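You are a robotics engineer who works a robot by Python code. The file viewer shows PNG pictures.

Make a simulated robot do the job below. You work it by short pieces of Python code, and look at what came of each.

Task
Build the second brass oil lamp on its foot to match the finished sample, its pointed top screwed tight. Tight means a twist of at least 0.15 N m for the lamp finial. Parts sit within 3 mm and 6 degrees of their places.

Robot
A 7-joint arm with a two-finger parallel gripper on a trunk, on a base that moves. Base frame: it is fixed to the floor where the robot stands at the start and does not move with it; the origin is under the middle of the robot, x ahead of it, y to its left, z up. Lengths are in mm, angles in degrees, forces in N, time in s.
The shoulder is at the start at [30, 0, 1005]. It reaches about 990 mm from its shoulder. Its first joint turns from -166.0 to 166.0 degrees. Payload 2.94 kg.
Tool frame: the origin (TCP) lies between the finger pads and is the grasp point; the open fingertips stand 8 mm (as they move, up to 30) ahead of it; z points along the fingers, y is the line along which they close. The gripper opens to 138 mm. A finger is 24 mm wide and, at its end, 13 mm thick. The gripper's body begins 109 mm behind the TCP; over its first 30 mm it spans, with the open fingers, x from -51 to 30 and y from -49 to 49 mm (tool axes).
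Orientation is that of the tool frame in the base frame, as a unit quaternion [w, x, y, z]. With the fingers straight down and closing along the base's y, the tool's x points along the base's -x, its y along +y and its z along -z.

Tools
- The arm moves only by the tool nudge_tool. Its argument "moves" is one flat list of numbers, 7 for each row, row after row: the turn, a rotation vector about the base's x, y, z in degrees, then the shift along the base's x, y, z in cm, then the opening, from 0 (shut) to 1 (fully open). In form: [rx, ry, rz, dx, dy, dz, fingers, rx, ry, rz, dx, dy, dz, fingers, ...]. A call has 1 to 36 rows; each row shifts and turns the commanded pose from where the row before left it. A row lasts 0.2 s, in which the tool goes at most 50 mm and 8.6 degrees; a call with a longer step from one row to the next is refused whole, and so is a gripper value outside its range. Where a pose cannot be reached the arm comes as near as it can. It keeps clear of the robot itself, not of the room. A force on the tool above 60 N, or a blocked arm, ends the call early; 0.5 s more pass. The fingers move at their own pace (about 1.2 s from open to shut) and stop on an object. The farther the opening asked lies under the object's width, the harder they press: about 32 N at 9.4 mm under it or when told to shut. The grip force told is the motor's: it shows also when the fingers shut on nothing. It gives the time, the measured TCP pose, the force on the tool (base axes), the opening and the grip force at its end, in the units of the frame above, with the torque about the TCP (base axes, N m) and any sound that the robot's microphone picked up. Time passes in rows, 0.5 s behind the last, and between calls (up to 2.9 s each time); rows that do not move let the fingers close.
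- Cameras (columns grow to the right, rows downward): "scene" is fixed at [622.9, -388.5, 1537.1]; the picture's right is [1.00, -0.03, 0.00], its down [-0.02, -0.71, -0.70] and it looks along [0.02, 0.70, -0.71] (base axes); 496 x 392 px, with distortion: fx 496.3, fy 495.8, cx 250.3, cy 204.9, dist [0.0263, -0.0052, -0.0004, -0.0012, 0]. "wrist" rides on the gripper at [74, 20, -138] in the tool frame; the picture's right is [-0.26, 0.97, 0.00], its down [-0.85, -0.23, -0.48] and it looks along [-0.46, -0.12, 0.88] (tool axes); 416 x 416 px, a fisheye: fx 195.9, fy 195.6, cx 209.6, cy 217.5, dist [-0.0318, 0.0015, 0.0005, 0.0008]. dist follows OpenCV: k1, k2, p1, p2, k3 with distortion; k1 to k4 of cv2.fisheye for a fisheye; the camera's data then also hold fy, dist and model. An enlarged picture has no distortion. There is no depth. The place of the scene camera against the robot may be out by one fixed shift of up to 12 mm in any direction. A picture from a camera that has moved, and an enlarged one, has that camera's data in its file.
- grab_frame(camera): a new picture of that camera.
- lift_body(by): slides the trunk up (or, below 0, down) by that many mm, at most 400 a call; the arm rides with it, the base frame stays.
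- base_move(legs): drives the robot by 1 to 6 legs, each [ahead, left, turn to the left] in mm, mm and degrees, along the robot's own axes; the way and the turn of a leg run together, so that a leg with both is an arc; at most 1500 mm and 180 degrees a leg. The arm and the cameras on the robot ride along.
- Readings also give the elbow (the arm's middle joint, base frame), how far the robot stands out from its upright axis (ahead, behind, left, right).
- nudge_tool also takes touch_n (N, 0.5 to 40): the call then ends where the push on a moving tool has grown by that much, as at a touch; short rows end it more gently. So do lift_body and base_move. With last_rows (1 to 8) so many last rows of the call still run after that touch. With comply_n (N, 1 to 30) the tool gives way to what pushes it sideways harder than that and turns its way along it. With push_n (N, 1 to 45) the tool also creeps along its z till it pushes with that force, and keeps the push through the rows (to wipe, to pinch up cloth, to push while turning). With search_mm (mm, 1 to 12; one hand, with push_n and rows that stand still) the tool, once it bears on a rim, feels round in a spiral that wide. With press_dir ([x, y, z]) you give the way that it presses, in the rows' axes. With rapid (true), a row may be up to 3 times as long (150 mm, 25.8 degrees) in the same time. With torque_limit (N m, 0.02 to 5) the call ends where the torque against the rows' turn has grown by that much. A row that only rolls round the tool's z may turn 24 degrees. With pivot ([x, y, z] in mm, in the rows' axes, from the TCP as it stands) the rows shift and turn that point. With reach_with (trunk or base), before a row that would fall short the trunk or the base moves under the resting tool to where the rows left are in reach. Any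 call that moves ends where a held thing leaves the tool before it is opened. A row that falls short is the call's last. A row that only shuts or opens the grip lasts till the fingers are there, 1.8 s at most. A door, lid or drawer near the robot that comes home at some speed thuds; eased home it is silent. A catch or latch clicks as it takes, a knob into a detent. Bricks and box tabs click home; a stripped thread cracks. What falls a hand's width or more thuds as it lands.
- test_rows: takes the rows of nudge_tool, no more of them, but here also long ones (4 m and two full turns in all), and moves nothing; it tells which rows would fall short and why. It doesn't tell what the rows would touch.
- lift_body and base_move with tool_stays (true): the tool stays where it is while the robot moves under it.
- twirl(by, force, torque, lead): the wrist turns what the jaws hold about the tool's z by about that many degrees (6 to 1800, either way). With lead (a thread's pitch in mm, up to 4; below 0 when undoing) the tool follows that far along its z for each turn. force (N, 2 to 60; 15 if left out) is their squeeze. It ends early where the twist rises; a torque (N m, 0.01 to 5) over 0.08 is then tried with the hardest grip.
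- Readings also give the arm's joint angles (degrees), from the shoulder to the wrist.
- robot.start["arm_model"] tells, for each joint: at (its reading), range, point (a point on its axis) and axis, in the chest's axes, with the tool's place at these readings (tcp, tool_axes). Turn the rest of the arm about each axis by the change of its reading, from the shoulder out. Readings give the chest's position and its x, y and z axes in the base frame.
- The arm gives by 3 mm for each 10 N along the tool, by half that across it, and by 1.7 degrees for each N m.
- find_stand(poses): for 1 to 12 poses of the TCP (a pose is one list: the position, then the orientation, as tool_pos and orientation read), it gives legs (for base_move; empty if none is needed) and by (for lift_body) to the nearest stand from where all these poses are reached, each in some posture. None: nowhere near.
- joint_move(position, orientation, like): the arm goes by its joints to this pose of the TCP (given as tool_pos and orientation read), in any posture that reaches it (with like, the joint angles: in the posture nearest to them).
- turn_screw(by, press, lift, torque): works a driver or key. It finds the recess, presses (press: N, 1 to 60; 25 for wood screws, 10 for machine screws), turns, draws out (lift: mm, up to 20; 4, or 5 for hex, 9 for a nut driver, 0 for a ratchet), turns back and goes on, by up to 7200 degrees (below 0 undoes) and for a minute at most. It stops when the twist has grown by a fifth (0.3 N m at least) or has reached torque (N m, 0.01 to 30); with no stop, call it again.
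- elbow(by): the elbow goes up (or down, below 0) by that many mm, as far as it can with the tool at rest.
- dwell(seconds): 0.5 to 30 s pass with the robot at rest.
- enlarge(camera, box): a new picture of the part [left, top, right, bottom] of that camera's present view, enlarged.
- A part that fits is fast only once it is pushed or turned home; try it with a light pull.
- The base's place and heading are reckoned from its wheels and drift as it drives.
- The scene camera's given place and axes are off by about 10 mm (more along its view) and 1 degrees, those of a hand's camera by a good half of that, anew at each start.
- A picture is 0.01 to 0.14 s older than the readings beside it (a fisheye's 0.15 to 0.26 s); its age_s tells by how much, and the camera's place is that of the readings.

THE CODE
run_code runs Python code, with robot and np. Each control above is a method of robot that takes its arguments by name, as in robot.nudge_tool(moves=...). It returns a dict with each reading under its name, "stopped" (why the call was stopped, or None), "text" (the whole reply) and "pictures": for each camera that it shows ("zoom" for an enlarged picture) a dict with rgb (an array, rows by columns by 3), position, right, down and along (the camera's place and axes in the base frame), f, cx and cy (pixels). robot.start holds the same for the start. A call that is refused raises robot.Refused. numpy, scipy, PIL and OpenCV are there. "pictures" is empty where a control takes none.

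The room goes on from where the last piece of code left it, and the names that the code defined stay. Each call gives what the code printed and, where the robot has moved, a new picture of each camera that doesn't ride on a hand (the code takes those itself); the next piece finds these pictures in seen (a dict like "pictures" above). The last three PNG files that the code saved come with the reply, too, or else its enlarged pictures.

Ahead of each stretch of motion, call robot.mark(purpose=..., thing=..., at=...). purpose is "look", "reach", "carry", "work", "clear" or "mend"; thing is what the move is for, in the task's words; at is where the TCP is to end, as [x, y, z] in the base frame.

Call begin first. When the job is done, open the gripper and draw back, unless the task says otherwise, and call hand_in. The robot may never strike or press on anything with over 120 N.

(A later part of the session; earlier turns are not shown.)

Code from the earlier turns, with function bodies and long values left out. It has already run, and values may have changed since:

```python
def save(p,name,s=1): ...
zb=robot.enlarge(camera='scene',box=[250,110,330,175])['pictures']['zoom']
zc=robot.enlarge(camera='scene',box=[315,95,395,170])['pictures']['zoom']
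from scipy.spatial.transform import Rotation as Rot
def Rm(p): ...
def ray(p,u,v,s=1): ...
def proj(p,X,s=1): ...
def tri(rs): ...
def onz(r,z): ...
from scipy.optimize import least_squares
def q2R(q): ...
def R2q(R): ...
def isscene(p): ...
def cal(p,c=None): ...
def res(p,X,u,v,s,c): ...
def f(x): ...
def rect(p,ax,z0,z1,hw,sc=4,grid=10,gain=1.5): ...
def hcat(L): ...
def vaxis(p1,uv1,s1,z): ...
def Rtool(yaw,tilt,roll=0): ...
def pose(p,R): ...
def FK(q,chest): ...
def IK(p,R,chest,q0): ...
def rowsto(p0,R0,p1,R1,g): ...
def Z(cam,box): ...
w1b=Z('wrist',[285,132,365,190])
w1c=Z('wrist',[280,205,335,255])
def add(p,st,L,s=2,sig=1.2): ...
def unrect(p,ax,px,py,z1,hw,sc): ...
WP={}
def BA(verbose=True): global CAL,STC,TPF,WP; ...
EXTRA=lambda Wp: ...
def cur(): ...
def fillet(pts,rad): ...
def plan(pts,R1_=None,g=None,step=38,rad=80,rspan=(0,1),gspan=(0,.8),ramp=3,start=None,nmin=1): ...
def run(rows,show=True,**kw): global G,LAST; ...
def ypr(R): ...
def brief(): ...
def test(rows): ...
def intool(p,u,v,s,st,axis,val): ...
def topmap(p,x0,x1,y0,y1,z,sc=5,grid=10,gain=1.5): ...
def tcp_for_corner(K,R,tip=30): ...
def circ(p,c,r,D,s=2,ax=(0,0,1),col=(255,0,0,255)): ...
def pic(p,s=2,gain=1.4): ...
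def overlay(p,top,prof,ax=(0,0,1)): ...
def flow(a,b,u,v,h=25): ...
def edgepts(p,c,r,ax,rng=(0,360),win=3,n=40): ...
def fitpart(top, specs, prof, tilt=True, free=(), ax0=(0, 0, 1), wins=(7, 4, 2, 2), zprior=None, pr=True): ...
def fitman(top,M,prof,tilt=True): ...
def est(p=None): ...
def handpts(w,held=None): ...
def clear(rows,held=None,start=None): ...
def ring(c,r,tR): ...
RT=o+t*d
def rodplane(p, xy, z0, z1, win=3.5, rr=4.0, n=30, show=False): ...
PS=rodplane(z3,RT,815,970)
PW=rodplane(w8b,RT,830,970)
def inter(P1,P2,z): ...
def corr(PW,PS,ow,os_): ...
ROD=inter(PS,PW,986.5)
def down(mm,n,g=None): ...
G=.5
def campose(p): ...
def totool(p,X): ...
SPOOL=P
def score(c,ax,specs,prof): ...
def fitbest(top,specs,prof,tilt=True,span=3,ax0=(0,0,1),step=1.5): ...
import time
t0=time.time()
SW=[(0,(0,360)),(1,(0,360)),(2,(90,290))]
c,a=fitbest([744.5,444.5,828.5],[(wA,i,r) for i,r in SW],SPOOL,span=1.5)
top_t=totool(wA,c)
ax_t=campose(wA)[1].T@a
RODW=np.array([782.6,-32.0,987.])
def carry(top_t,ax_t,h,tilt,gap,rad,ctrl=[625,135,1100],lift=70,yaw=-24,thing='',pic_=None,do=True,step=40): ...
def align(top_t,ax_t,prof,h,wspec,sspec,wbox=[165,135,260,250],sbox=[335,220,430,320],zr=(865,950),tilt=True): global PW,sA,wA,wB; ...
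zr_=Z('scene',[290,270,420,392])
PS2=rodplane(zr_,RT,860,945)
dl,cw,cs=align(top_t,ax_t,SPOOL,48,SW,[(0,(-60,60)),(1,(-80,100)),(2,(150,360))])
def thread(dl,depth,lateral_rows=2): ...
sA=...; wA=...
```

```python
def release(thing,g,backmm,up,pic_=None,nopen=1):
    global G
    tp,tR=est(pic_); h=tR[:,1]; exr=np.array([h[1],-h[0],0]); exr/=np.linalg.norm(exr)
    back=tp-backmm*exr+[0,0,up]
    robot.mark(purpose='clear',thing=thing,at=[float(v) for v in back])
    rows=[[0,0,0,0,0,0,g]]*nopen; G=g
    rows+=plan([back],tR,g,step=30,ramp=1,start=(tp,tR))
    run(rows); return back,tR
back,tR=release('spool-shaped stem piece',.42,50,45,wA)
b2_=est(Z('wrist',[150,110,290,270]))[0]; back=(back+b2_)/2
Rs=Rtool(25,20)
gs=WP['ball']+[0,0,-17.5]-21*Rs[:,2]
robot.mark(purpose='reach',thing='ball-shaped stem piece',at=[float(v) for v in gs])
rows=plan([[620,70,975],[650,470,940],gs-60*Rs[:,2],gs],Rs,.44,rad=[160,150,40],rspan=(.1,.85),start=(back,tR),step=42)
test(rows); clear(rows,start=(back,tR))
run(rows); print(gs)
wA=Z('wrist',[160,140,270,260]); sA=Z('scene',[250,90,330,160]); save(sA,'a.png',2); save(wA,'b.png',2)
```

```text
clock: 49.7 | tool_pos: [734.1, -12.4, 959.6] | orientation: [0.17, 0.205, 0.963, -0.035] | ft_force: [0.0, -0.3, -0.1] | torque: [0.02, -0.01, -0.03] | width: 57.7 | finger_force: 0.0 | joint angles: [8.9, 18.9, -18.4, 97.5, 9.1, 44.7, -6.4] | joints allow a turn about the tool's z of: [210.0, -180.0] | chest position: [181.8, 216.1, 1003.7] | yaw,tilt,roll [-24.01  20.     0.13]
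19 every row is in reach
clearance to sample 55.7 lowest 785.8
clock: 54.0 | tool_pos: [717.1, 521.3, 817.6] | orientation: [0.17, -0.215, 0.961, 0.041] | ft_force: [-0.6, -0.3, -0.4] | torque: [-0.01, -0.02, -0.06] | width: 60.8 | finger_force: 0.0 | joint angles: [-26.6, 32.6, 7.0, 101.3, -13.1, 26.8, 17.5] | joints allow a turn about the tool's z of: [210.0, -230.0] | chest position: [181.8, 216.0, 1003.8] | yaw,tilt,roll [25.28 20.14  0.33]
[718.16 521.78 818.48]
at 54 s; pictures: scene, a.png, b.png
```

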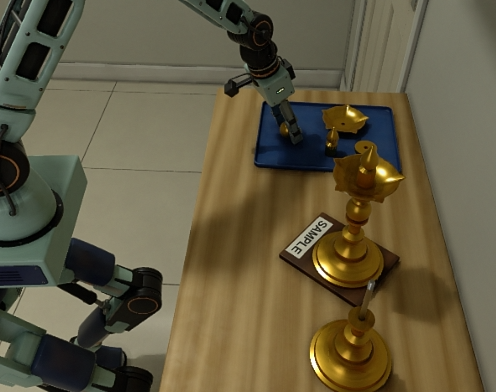

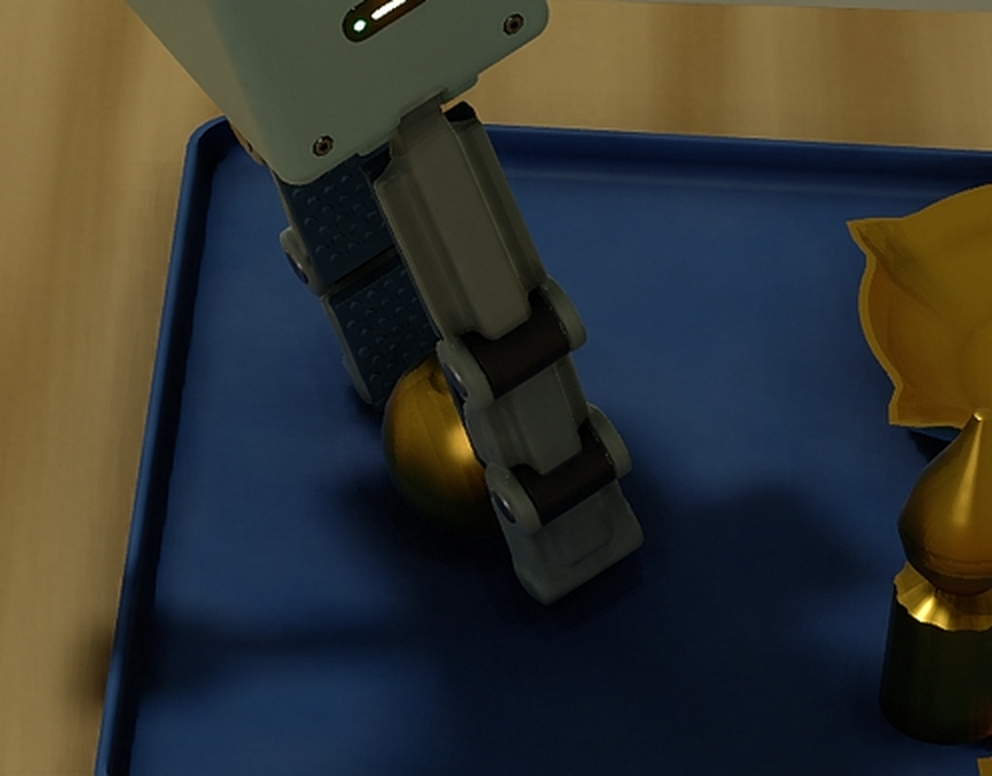

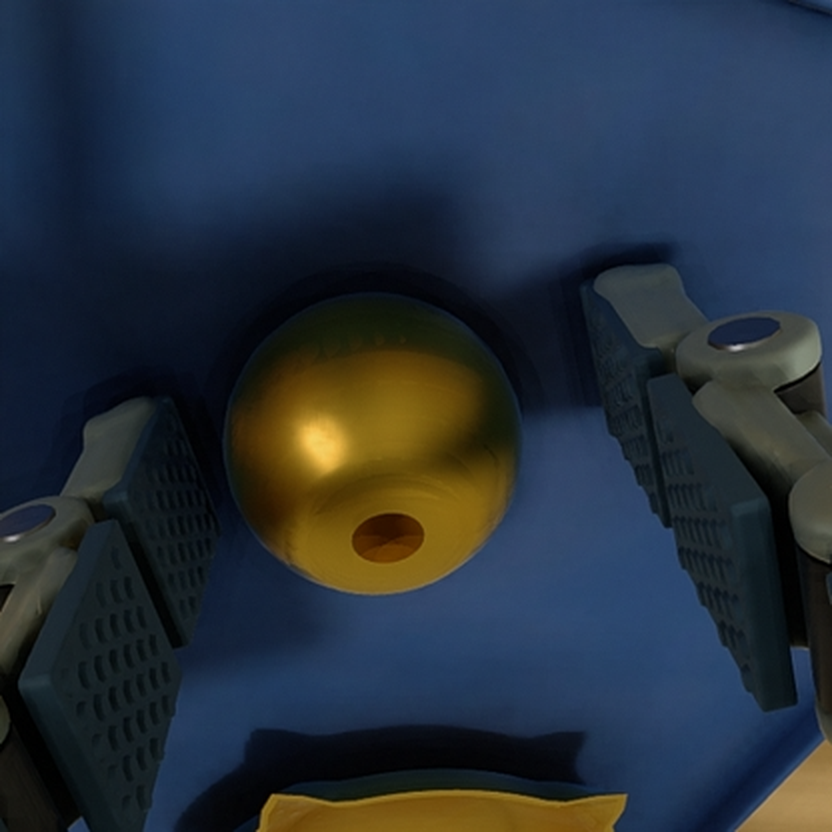

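```python
def fitsphere(p,c,R,rng=(0,360),wins=(8,4,2,2),freeR=False):
    q=cal(p); o=q['position']; c=np.array(c,float)
    for w in wins:
        v=o-c; D=np.linalg.norm(v); ax=v/D
        pts=edgepts(p,c+ax*R*R/D,R*np.sqrt(1-(R/D)**2),ax,rng,w,n=60); Ds=np.array([ray(q,*u)[1] for u in pts])
        def f(x): return np.r_[(np.linalg.norm(np.cross(x[:3]-o,Ds),axis=1)-x[3])/.15,(x[3]-R)/(5 if freeR else .001),(np.linalg.norm(x[:3]-o)-D)/(.001 if freeR else 10)]
        s=least_squares(f,np.r_[c,R],loss='cauchy'); c=s.x[:3]; R=s.x[3]
    return c,R
cb,Rb_=fitsphere(zb,WP['ball']+[0,0,-18],20.5,freeR=True); print(cb,Rb_)
cb2,_=fitsphere(w1b,WP['ball']+[0,0,-18],20.5,freeR=True); print(cb2,_)
print(tri([(cal(zb)['position'],(cb-cal(zb)['position'])/np.linalg.norm(cb-cal(zb)['position'])),(cal(w1b)['position'],(cb2-cal(w1b)['position'])/np.linalg.norm(cb2-cal(w1b)['position']))]))
c0=onz(ray(cal(wA),374,443,2),798)
cb,_=fitsphere(wA,c0,Rb_); print(cb,totool(wA,cb),onz(ray(cal(wA),388,538,2),cb[2]+18))
if abs(totool(wA,cb)[1]-.8)<2.5:
    run([[0,0,0,0,0,0,0.]])
    wA=Z('wrist',[160,140,270,260]); save(wA,'b.png',2)
```

```text
[724.92 524.86 798.34] 21.03676776363888
[722.8  523.87 796.88] 21.06530538416588
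(array([723.8 , 524.16, 797.83]), [1.4, 1.4])
[721.88 522.58 798.28] [ 1.16 -2.12 17.85] [721.86 522.66 816.28]
at 54 s; pictures: none, as the robot has not moved
```

```python
d=cur()[1][:,1]*(-2.9)
run([[0,0,0,*(d/10),.38],[0,0,0,0,0,0,0.]])
wA=Z('wrist',[160,140,270,260])
def fitball(p,c0,ax0):
    cb,_=fitsphere(p,c0,21.05,wins=(5,3,2,2))
    return cb
tp,tR=campose(wA)
cb=fitball(wA,tp+tR@np.array([1.16,.8,17.85]),None); print(cb,totool(wA,cb))
I,D=pic(wA); v=cal(wA)['position']-cb; circ(wA,cb,21.2,D,ax=v/np.linalg.norm(v)); circ(wA,cb+[0,0,18],4.75,D); I.save('a.png')
```

```text
clock: 55.1 | tool_pos: [718.0, 518.9, 815.7] | orientation: [0.171, -0.214, 0.961, 0.04] | ft_force: [0.4, -0.2, -0.2] | torque: [-0.06, -0.03, 0.02] | width: 40.3 | finger_force: 32.0 | joint angles: [-26.3, 32.5, 7.1, 101.6, -13.1, 26.6, 17.2] | joints allow a turn about the tool's z of: [210.0, -230.0] | chest position: [181.8, 216.1, 1003.7] | yaw,tilt,roll [25.15 20.23  0.21]
[721.22 522.65 799.04] [ 1.05  0.8  18.25]
at 55 s; pictures: scene, a.png
```

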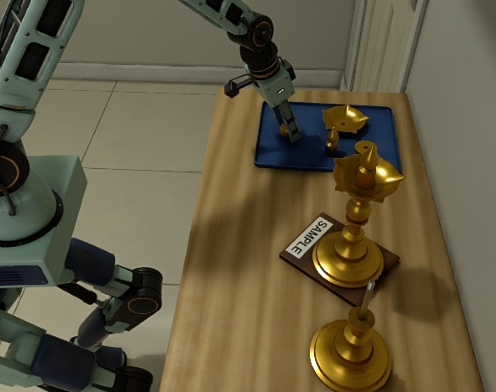

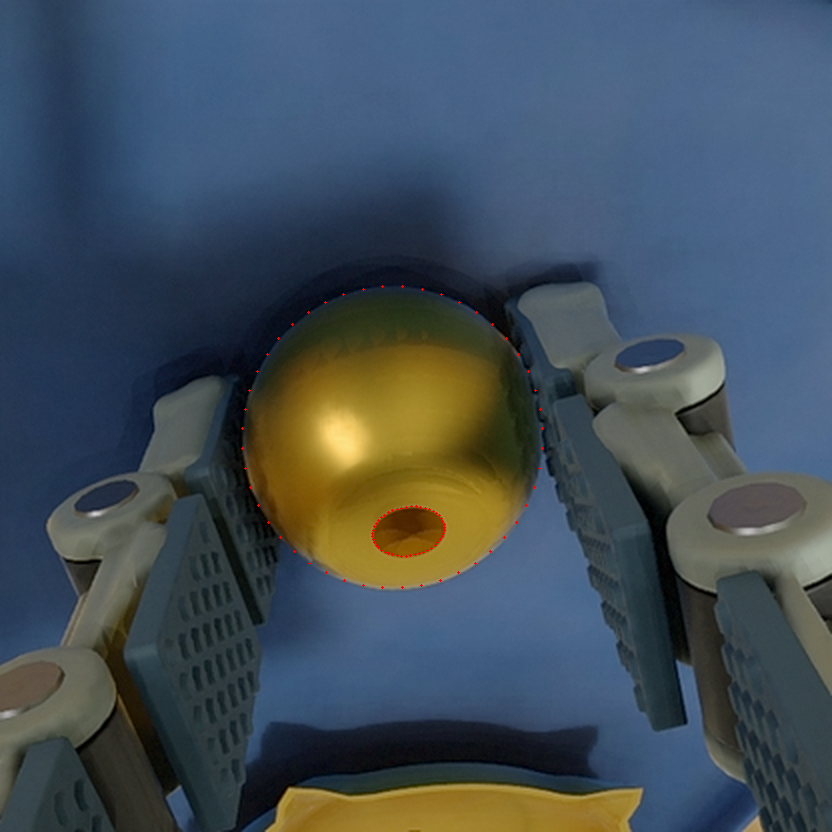

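```python
ax_t=tR.T@np.array([0,0,1.]); cen_t=totool(wA,cb); top_t=cen_t+18*ax_t
Rr,_=carry(top_t,ax_t,36,20,8,21,thing='ball-shaped stem piece onto the rod',pic_=wA,ctrl=[615,135,1100])
def alignball():
    global wA,wB,sA,PW
    wA=Z('wrist',[165,135,260,250]); wB=Z('wrist',[152,70,232,185]); sA=Z('scene',[335,230,430,320])
    PW=rodplane(wB,ROD,910,955); tp,tR=campose(wA)
    cw,_=fitsphere(wA,tp+tR@cen_t,21.05,wins=(4,3,2,2)); print('in tool',totool(wA,cw))
    I,D=pic(wA); v=cal(wA)['position']-cw; circ(wA,cw,21.2,D,ax=v/np.linalg.norm(v)); circ(wA,cw+[0,0,18],4.75,D); I.save('a.png')
    cs=cw+[-2.3,0,0]
    I,D=pic(sA); v=cal(sA)['position']-cs; circ(sA,cs,21.05,D,ax=v/np.linalg.norm(v)); circ(sA,cs+[0,0,18],4.75,D); I.save('b.png')
    print(cw,(cw-PW[0])@PW[1],(cs-PS[0])@PS[1]); return cw,cs
cw,cs=alignball()
```

```text
22 every row is in reach
clearance to sample 61.0 lowest 783.9
hover [ 777.42  -30.63 1030.49] [-24.    20.12   0.18]
clock: 60.0 | tool_pos: [778.7, -32.4, 1031.6] | orientation: [0.169, 0.204, 0.964, -0.034] | ft_force: [0.6, 0.1, -3.2] | torque: [-0.04, 0.01, -0.01] | width: 40.3 | finger_force: 31.2 | joint angles: [12.7, 24.4, -16.1, 77.1, 8.8, 59.8, -5.2] | joints allow a turn about the tool's z of: [200.0, -180.0] | chest position: [182.0, 216.0, 1003.8] | yaw,tilt,roll [-23.86  19.85   0.19]
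rod lateral at 985: 0.62 slope -0.078 deg, width 8.00, scatter 0.02
in tool [ 0.71  0.75 18.8 ]
[ 783.44  -34.   1013.45] 0.1190244086276886 0.3698259336960986
at 60 s; pictures: scene, a.png, b.png
```

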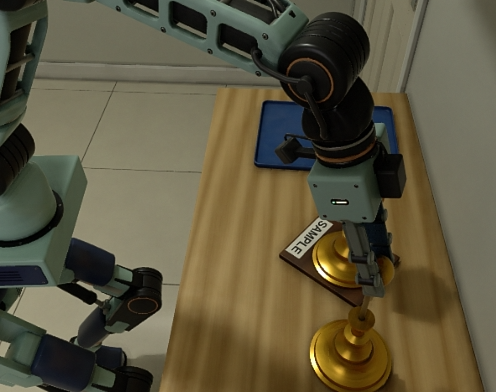

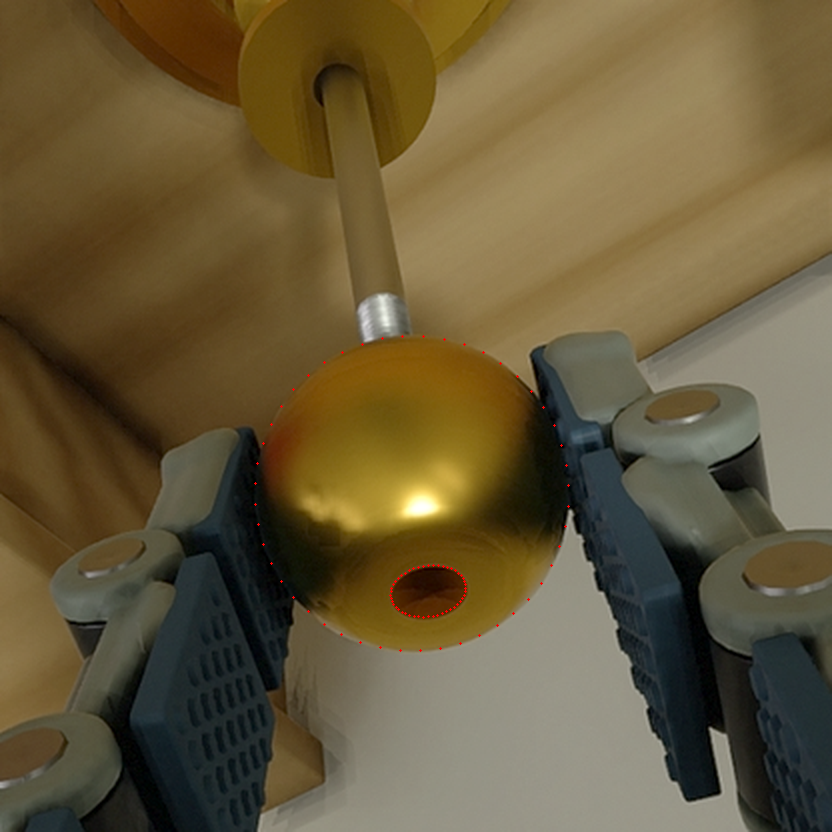

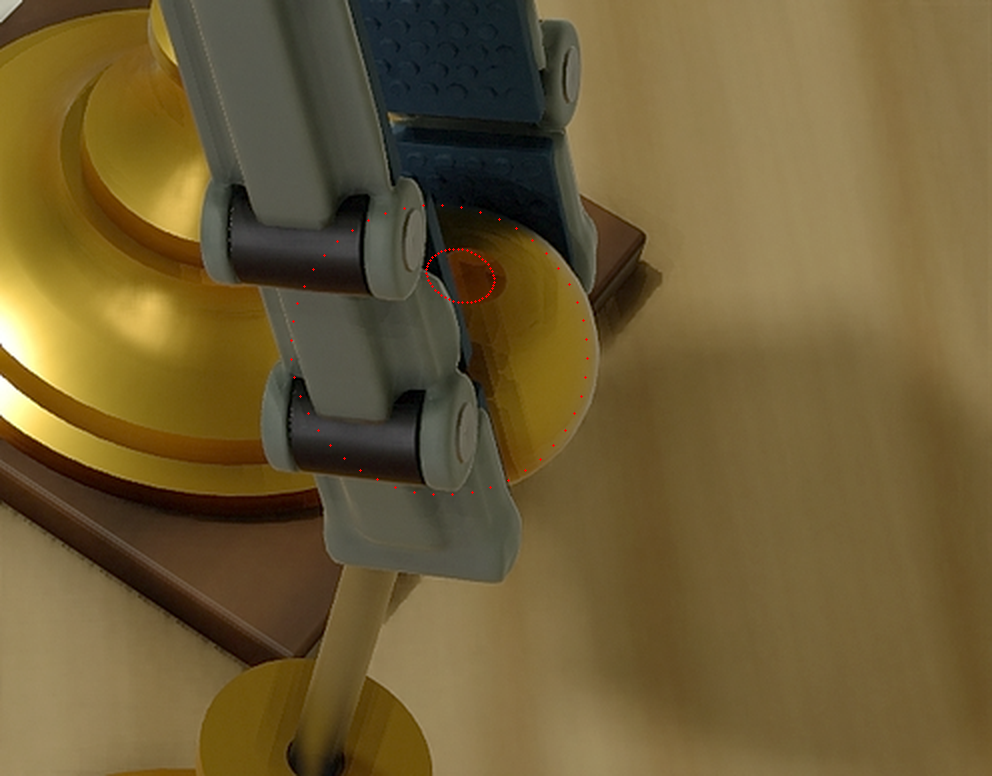

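```python
cs2,_=fitsphere(sA,cs+[1.5,-.7,0],21.05,rng=(-60,65),wins=(3,2,2))
hs,_,_=fitpart(cs2+[0,0,18],[(sA,0,(-80,70))],[[0,4.75]],tilt=False,zprior=cs2[2]+18,wins=(3,2,2))
I,D=pic(sA); v=cal(sA)['position']-cs2; circ(sA,cs2,21.05,D,ax=v/np.linalg.norm(v)); circ(sA,hs,4.75,D); I.save('c.png')
ow=(cw-PW[0])@PW[1]; os_=(cs2-PS[0])@PS[1]; print(cs2,ow,os_,(hs-PS[0])@PS[1])
dl=corr(PW,PS,ow,os_); print(dl)
if abs((hs-cs2)@PS[1])<.5:
    ok=thread(dl+0,25)
    if ok:
        tp,_=cur(); seat=899.7+18+17.3
        run(plan([[tp[0],tp[1],seat+7]],step=20,ramp=2))
        run(down(12,6),touch_n=4)
    sA=Z('scene',[305,255,415,385]); wA=Z('wrist',[150,110,290,270]); save(sA,'a.png',2); save(wA,'b.png',2)
```

```text
top [ 781.9   -35.88 1034.16] tilt [ 0. -0.] free [] med 0.01 n 35
[ 781.76  -35.89 1016.16] 0.1190244086276886 1.71443810128037 1.8856395867276923
[-1.44  0.99  0.  ]
clock: 62.6 | tool_pos: [777.5, -30.1, 998.0] | orientation: [0.168, 0.205, 0.964, -0.035] | ft_force: [-0.2, -2.3, -2.5] | torque: [-0.07, 0.0, 0.0] | width: 40.3 | finger_force: 31.7 | joint angles: [12.4, 24.9, -15.8, 82.1, 8.9, 54.2, -5.4] | joints allow a turn about the tool's z of: [200.0, -180.0] | chest position: [182.0, 215.8, 1003.7] | yaw,tilt,roll [-24.    19.75   0.08]
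clock: 64.0 | tool_pos: [777.8, -29.6, 942.1] | orientation: [0.169, 0.204, 0.964, -0.034] | ft_force: [1.1, -3.8, -3.1] | torque: [-0.11, -0.05, -0.02] | width: 40.3 | finger_force: 31.6 | joint angles: [12.7, 27.0, -15.0, 88.2, 10.0, 45.9, -6.5] | joints allow a turn about the tool's z of: [210.0, -210.0] | chest position: [182.2, 215.7, 1003.7] | yaw,tilt,roll [-23.86  19.85   0.19]
clock: 65.6 | tool_pos: [777.2, -29.9, 934.9] | orientation: [0.168, 0.204, 0.964, -0.034] | ft_force: [-1.5, -3.3, -2.5] | torque: [-0.04, 0.03, -0.04] | width: 40.3 | finger_force: 31.2 | joint angles: [12.9, 27.6, -14.8, 88.4, 10.1, 45.3, -6.6] | joints allow a turn about the tool's z of: [210.0, -210.0] | chest position: [182.0, 215.7, 1003.7] | stopped in row 6: the force on the tool changed by as much as was asked; the commanded pose now lies on the row's line, as far along as the tool got | yaw,tilt,roll [-23.87  19.74   0.17]
at 66 s; pictures: scene, c.png, a.png, b.png
```

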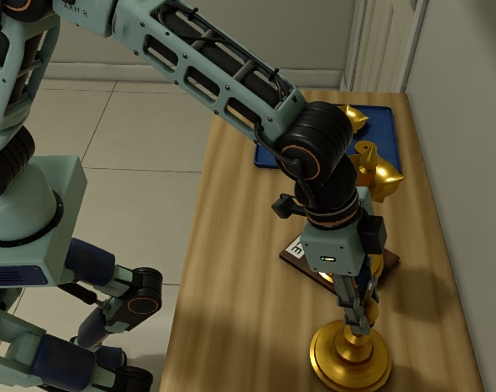

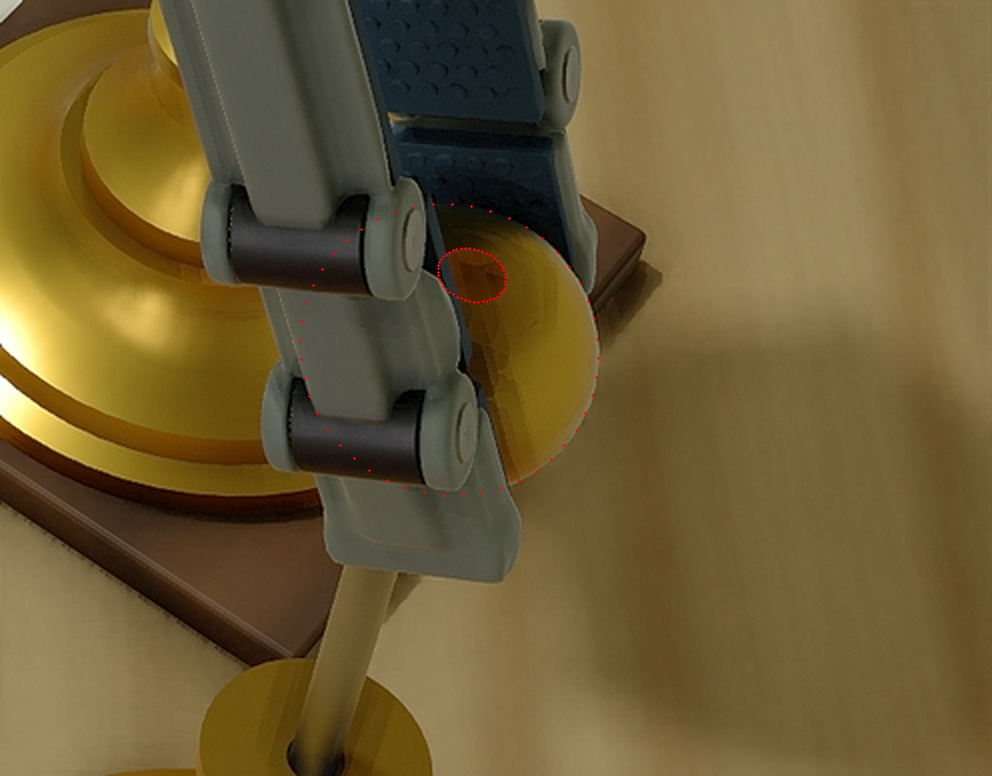

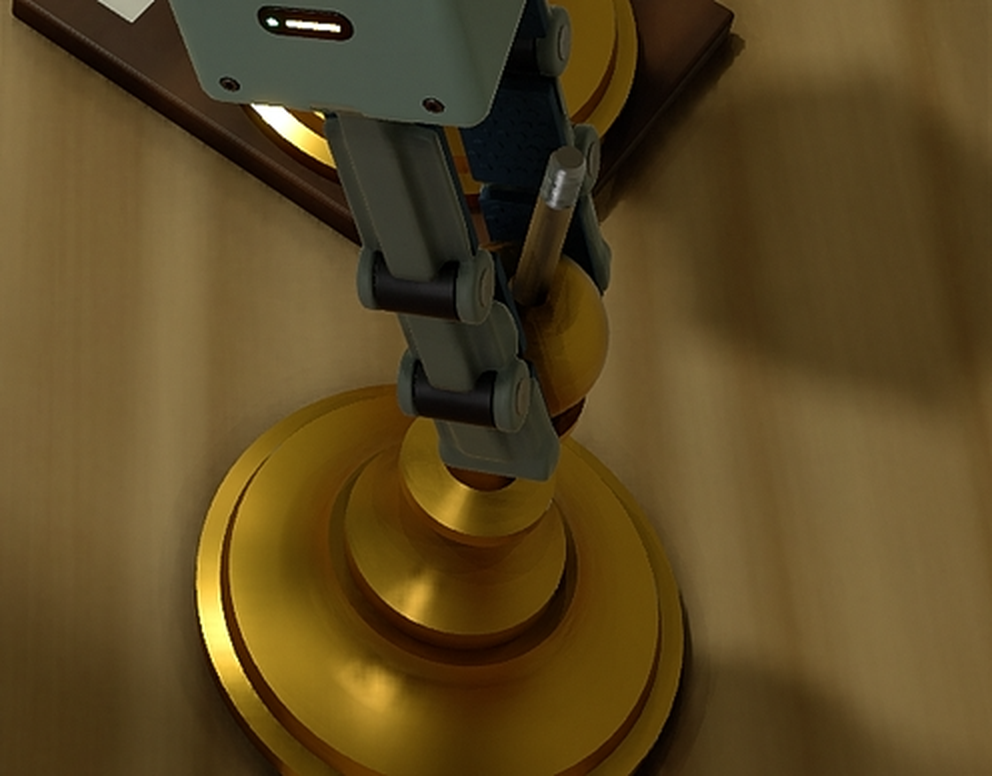

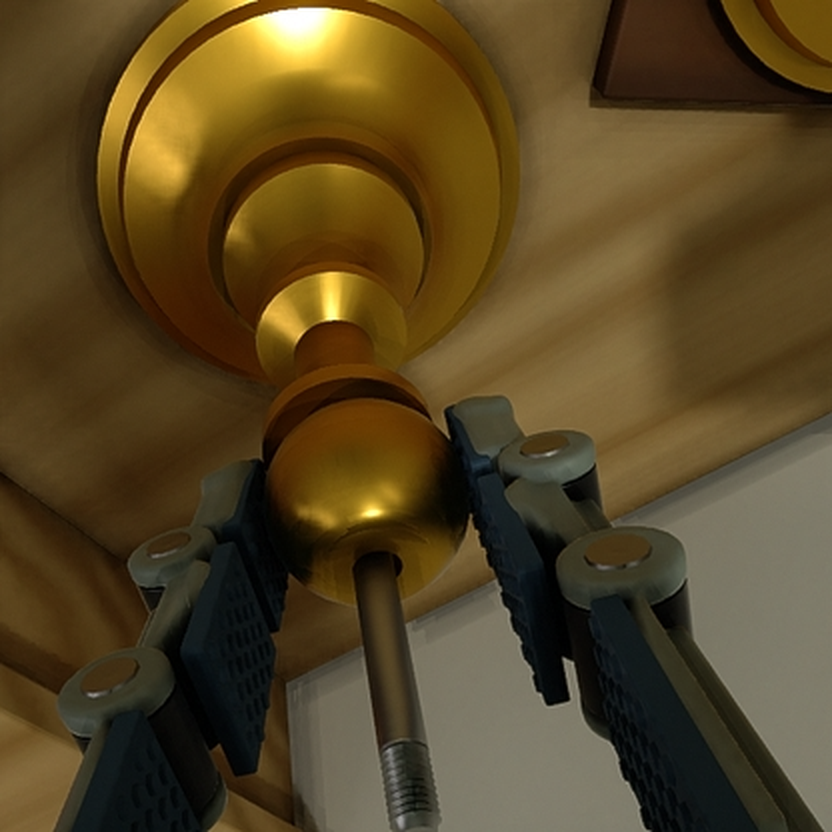

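```python
def goto_next(thing,gs,Rs,g,way,back,tR,app=60,rad=[160,150,40],rspan=(.1,.85)):
    b2_=est(Z('wrist',[150,110,290,270]))[0]; back=(back+2*b2_)/3
    robot.mark(purpose='reach',thing=thing,at=[float(v) for v in gs])
    rows=plan(list(way)+[gs-app*Rs[:,2],gs],Rs,g,rad=rad,rspan=rspan,start=(back,tR),step=42)
    test(rows); clear(rows,start=(back,tR))
    p=back.copy(); R=tR.copy(); m=1e9
    for r in rows:
        p=p+np.array(r[3:6])*10; R=Rot.from_rotvec(r[:3],degrees=True).as_matrix()@R
        X=p+handpts(r[6]*138)@R.T; m=min(m,np.hypot(np.maximum(np.linalg.norm(X[:,:2]-WP['fintip'][:2],axis=1)-14,0),np.maximum(X[:,2]-856,0)).min())
    print('finial clearance',m); return rows
back,tR=release('ball-shaped stem piece',.44,50,40,wA)
Rs=Rtool(12,20)
gs=WP['cup']+[-1,-.5,-3.5]-20*Rs[:,2]
rows=goto_next('flared cup piece',gs,Rs,.49,[[630,70,990],[700,370,985]],back,tR,app=110,rad=[160,150,70])
run(rows); print(gs)
wA=Z('wrist',[160,140,270,260]); sA=Z('scene',[315,100,405,180]); save(sA,'a.png',2); save(wA,'b.png',2)
```

```text
clock: 67.5 | tool_pos: [730.4, -8.6, 973.6] | orientation: [0.169, 0.204, 0.964, -0.034] | ft_force: [-0.5, -1.0, 0.2] | torque: [0.04, 0.04, -0.01] | width: 60.7 | finger_force: 0.1 | joint angles: [10.5, 17.7, -16.1, 96.4, 7.2, 46.8, -4.8] | joints allow a turn about the tool's z of: [210.0, -180.0] | chest position: [181.9, 216.0, 1003.7] | yaw,tilt,roll [-23.86  19.85   0.19]
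19 every row is in reach
clearance to sample 51.4 lowest 798.6
finial clearance 20.01990196816189
clock: 71.8 | tool_pos: [880.1, 431.7, 831.7] | orientation: [0.174, -0.106, 0.979, 0.018] | ft_force: [0.0, 0.3, 0.1] | torque: [-0.01, -0.01, 0.02] | width: 68.3 | finger_force: 0.0 | joint angles: [-15.4, 47.0, 5.7, 71.8, -9.8, 41.6, 12.8] | joints allow a turn about the tool's z of: [190.0, -210.0] | chest position: [181.7, 216.0, 1003.8] | yaw,tilt,roll [12.34 20.15 -0.09]
[879.05 432.47 831.21]
at 72 s; pictures: scene, a.png, b.png
```

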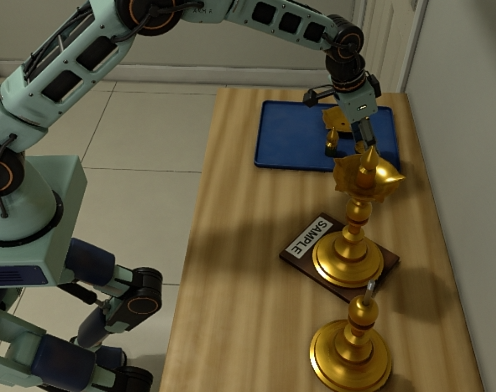

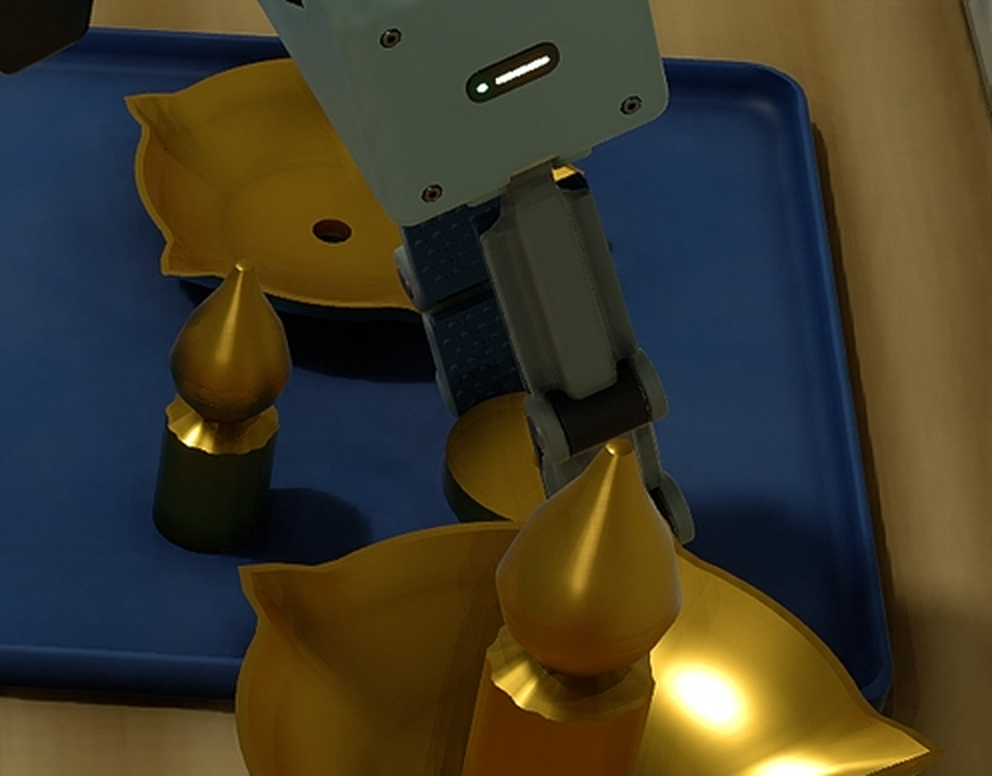

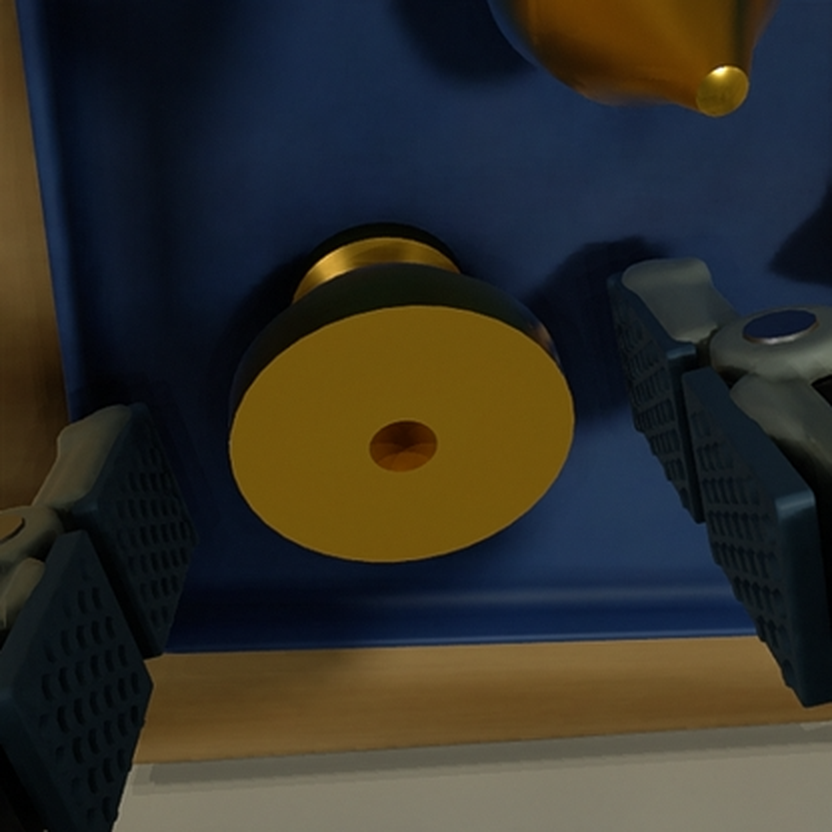

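```python
CUP=[[0,4.75],[0,24],[-30,13.5],[-34,13.5]]
c,a,P=fitpart(WP['cup'],[(zc,0,(0,360)),(zc,1,(20,250)),(w1c,0,(0,360)),(w1c,1,(-60,100)),(w1c,1,(190,300))],CUP,free=[(0,1),(1,1)],tilt=False); CUP=P
c0=onz(ray(cal(wA),404,446,2),815.9)
c,a,P=fitpart(c0,[(wA,0,(0,360)),(wA,1,(0,360))],CUP,tilt=False,wins=(3,2,2))
for u in [(300,285),(335,250),(390,237),(440,251),(459,272)]:
    print([round(np.linalg.norm((onz(ray(cal(wA),*u,2),c[2]-dz)-c)[:2]),1) for dz in (28,29,30,31,32)])
print(totool(wA,c)); overlay(wA,c,CUP).save('a.png')
ey_=totool(wA,c)[1]-.8
if abs(ey_)<4:
    rows=[[0,0,0,*(cur()[1][:,1]*ey_/10),.42]] if abs(ey_)>.8 else []
    run(rows+[[0,0,0,0,0,0,0.]])
    wA=Z('wrist',[160,140,270,260])
    c,a=fitbest(c,[(wA,0,(0,360)),(wA,1,(0,360))],CUP,span=1.5)
    overlay(wA,c,CUP,a).save('b.png')
```

```text
top [886.96 434.46 815.63] tilt [-0. -0.] free [ 4.74 24.14] med 0.007 n 108
top [884.46 433.21 815.77] tilt [-0. -0.] free [] med 0.065 n 82
[np.float64(14.6), np.float64(14.2), np.float64(13.8), np.float64(13.4), np.float64(13.1)]
[np.float64(15.3), np.float64(14.7), np.float64(14.0), np.float64(13.4), np.float64(12.8)]
[np.float64(15.4), np.float64(14.7), np.float64(14.1), np.float64(13.4), np.float64(12.7)]
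[np.float64(15.1), np.float64(14.7), np.float64(14.2), np.float64(13.8), np.float64(13.4)]
[np.float64(14.4), np.float64(14.2), np.float64(13.9), np.float64(13.8), np.float64(13.6)]
[ 0.47  2.08 16.08]
clock: 72.9 | tool_pos: [878.7, 432.2, 832.8] | orientation: [0.174, -0.105, 0.979, 0.018] | ft_force: [-0.4, 0.1, 0.4] | torque: [0.01, -0.01, 0.03] | width: 46.9 | finger_force: 31.9 | joint angles: [-15.5, 46.9, 5.6, 72.1, -9.9, 41.5, 13.0] | joints allow a turn about the tool's z of: [190.0, -210.0] | chest position: [181.8, 216.0, 1003.8] | yaw,tilt,roll [12.23 20.15 -0.07]
score 72 top [884.16 434.18 815.06] tilt [-0.25 -0.1 ]
at 73 s; pictures: scene, a.png, b.png
```

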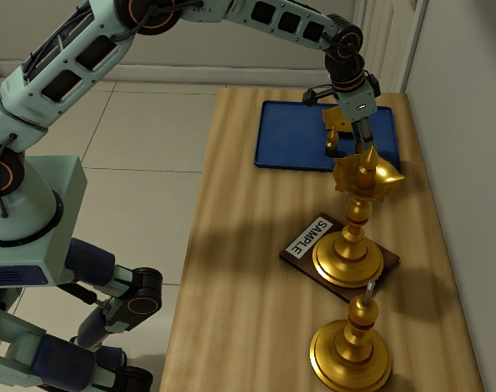

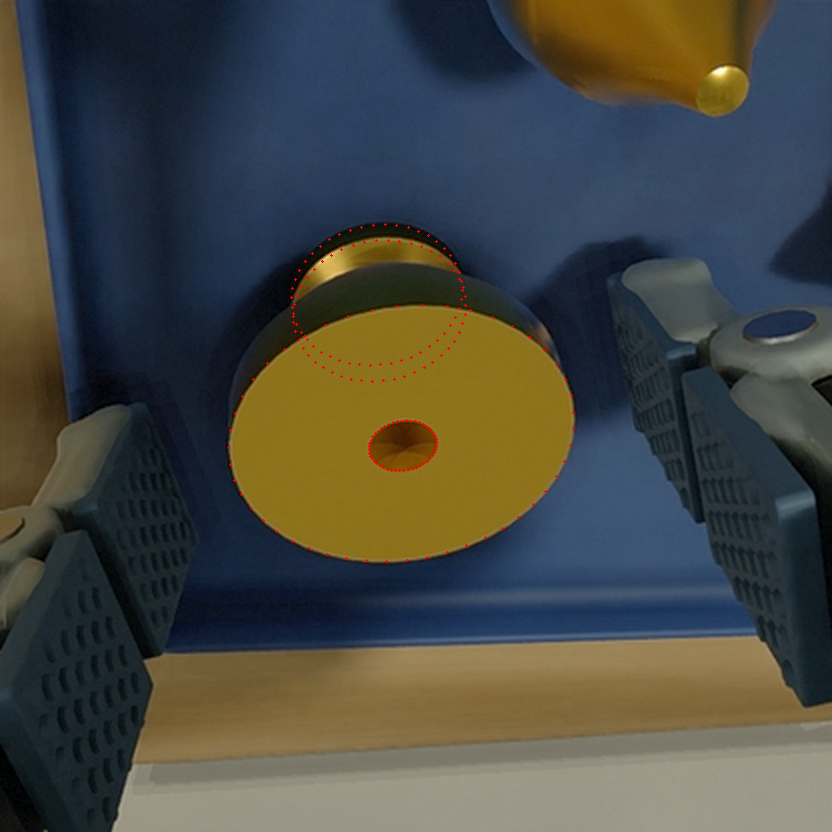

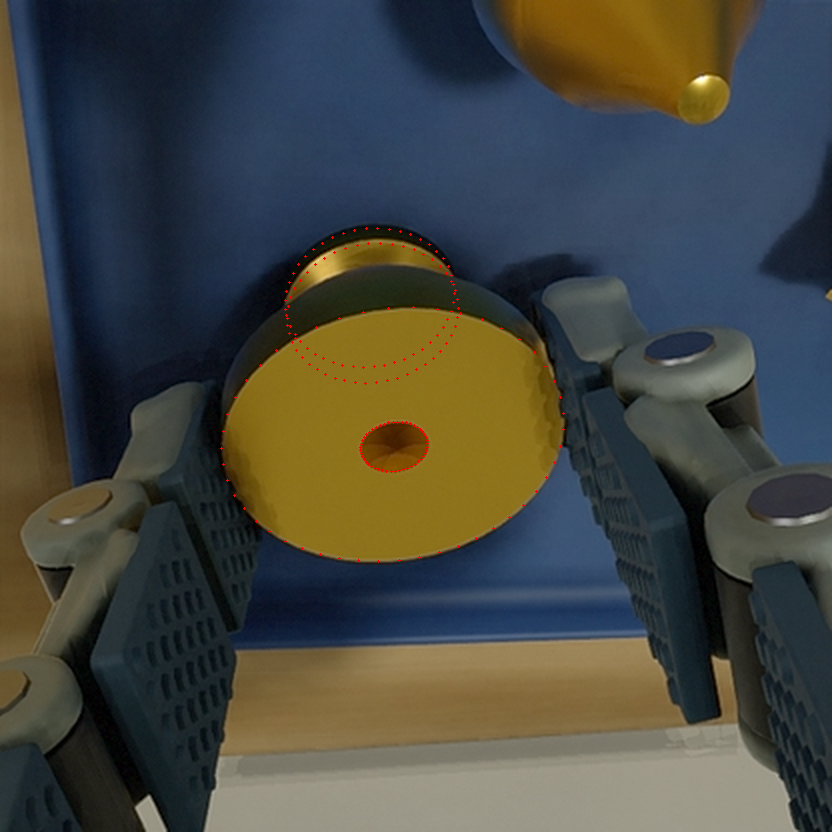

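```python
CUP[2]=[-30,14];CUP[3]=[-34,14]
CW=[(0,(0,360)),(1,(0,360)),(2,(140,240))]
c,a=fitbest(c,[(wA,i,r) for i,r in CW],CUP,span=0)
top_t=totool(wA,c); ax_t=campose(wA)[1].T@a; print(top_t,ax_t)
Rr,rows=carry(top_t,ax_t,34,20,8,24,thing='flared cup piece onto the rod',pic_=wA,ctrl=[590,170,1100],lift=110)
dl,cw,cs=align(top_t,ax_t,CUP,34,[(0,(0,360)),(1,(0,360)),(2,(130,200))],[(0,(-70,70)),(1,(-70,110))],zr=(945,970))
```

```text
score 108 top [883.67 434.15 815.58] tilt [0.12 0.06]
[ 0.29  0.82 16.96] [-0.35 -0.   -0.94]
22 every row is in reach
clearance to sample 58.7 lowest 785.4
hover [ 777.15  -30.45 1045.01] [-24.    20.28  -0.08]
clock: 77.8 | tool_pos: [778.3, -29.7, 1043.2] | orientation: [0.171, 0.206, 0.963, -0.038] | ft_force: [-0.7, -0.8, -2.9] | torque: [0.0, 0.01, -0.01] | width: 46.9 | finger_force: 31.8 | joint angles: [12.6, 23.7, -15.6, 76.4, 7.7, 60.7, -4.1] | joints allow a turn about the tool's z of: [200.0, -180.0] | chest position: [182.1, 216.0, 1003.8] | yaw,tilt,roll [-24.18  20.17  -0.16]
rod lateral at 985: -1.79 slope -0.324 deg, width 7.90, scatter 0.03
score 105 top [ 784.82  -30.58 1026.45] tilt [ 0.14 -0.24]
score 50 top [ 783.55  -29.77 1022.77] tilt [-0.12 -0.62]
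wrist top off -0.94 bottom off -1.21
scene top off 0.87 bottom off 0.70
correction [-1.1  -0.75  0.  ] top in tool [ 0.21  0.82 17.05]
at 78 s; pictures: scene, a.png, b.png
```

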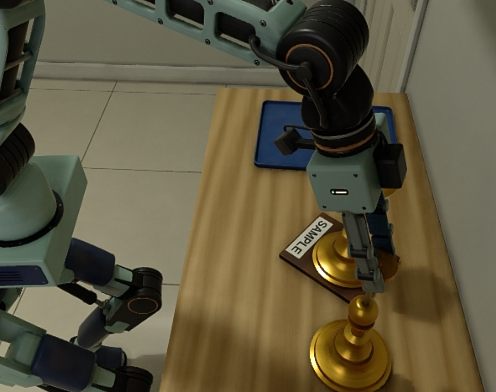

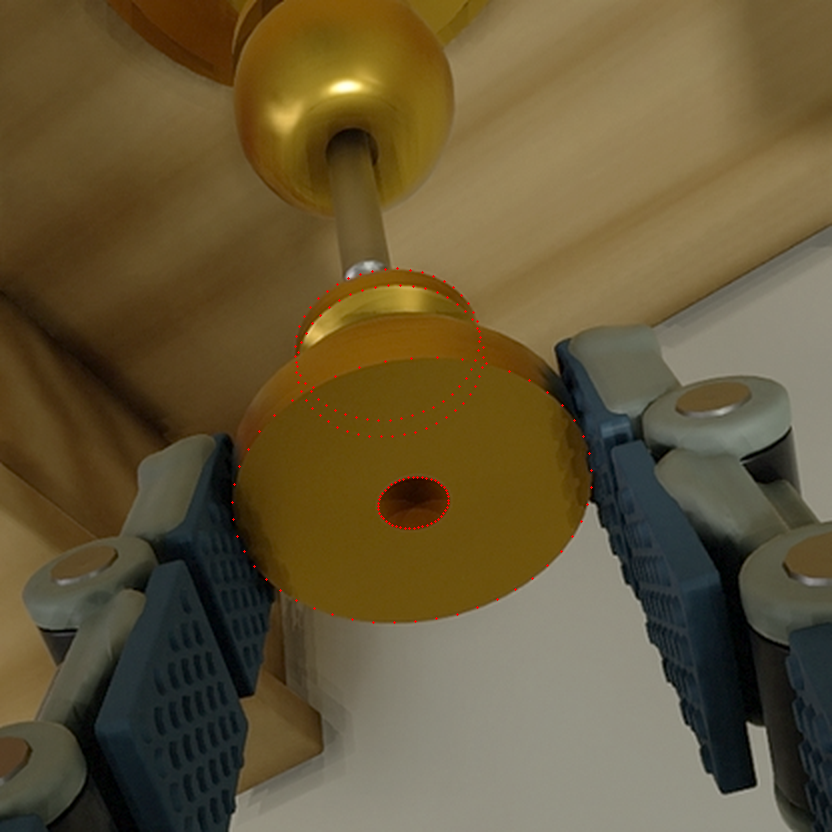

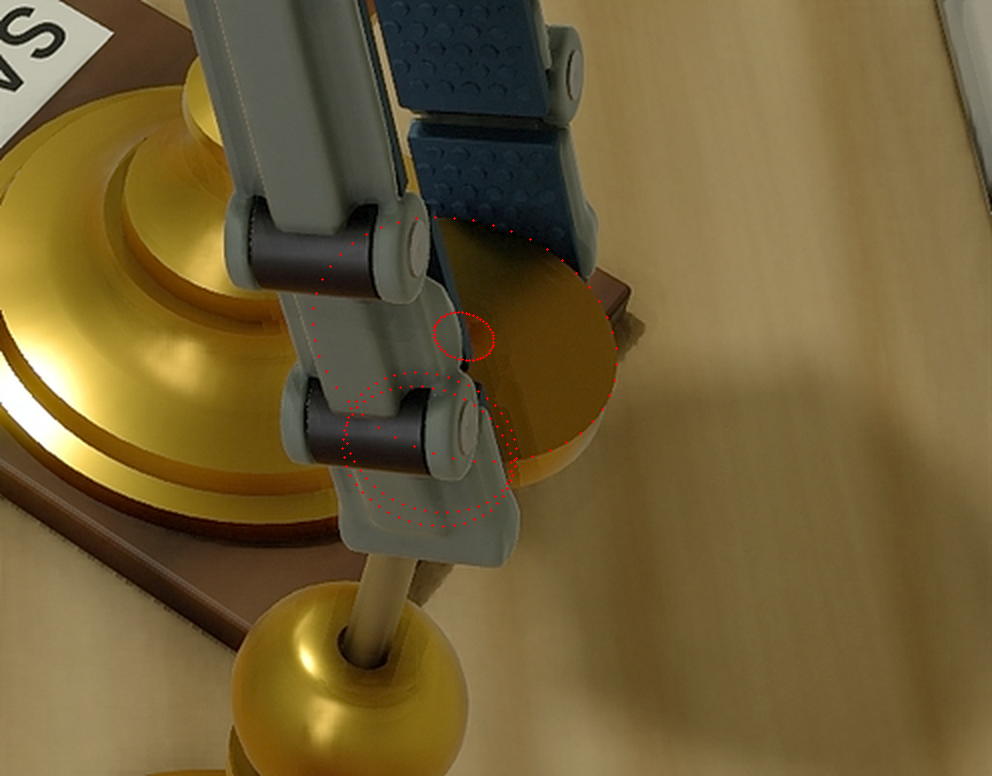

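```python
P2=rodplane(sA,RT,943,955,n=12); X=np.array([ROD[0],ROD[1],949]); sh=(X-P2[0])@P2[1]-(X-PS[0])@PS[1]; print('shift',sh)
if abs(sh)<.4:
    ok=thread(dl,20)
    if ok:
        tp,_=cur(); seat=935.7+34+16.2
        run(plan([[tp[0],tp[1],seat+6]],step=12,ramp=1)+down(11,6),touch_n=4)
    sA=Z('scene',[325,245,415,345]); wA=Z('wrist',[150,110,290,270]); save(sA,'a.png',2); save(wA,'b.png',2)
```

```text
rod lateral at 985: 0.09 slope -0.138 deg, width 8.20, scatter 0.03
shift -0.06802239331150593
clock: 80.1 | tool_pos: [776.7, -30.1, 1014.7] | orientation: [0.171, 0.206, 0.963, -0.038] | ft_force: [-0.2, -0.5, -2.3] | torque: [0.02, 0.02, -0.01] | width: 46.9 | finger_force: 31.4 | joint angles: [12.6, 23.9, -15.4, 80.6, 8.0, 56.2, -4.5] | joints allow a turn about the tool's z of: [200.0, -180.0] | chest position: [182.1, 215.9, 1003.7] | yaw,tilt,roll [-24.18  20.17  -0.16]
clock: 82.6 | tool_pos: [778.0, -30.0, 985.8] | orientation: [0.169, 0.206, 0.963, -0.036] | ft_force: [0.3, 0.9, -1.3] | torque: [-0.01, -0.02, -0.01] | width: 46.9 | finger_force: 31.6 | joint angles: [12.7, 25.0, -15.1, 83.8, 8.4, 52.1, -4.9] | joints allow a turn about the tool's z of: [210.0, -210.0] | chest position: [182.0, 216.0, 1003.7] | stopped in row 8: the force on the tool changed by as much as was asked; the commanded pose now lies on the row's line, as far along as the tool got | yaw,tilt,roll [-24.15  19.9    0.02]
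at 83 s; pictures: scene, a.png, b.png
```

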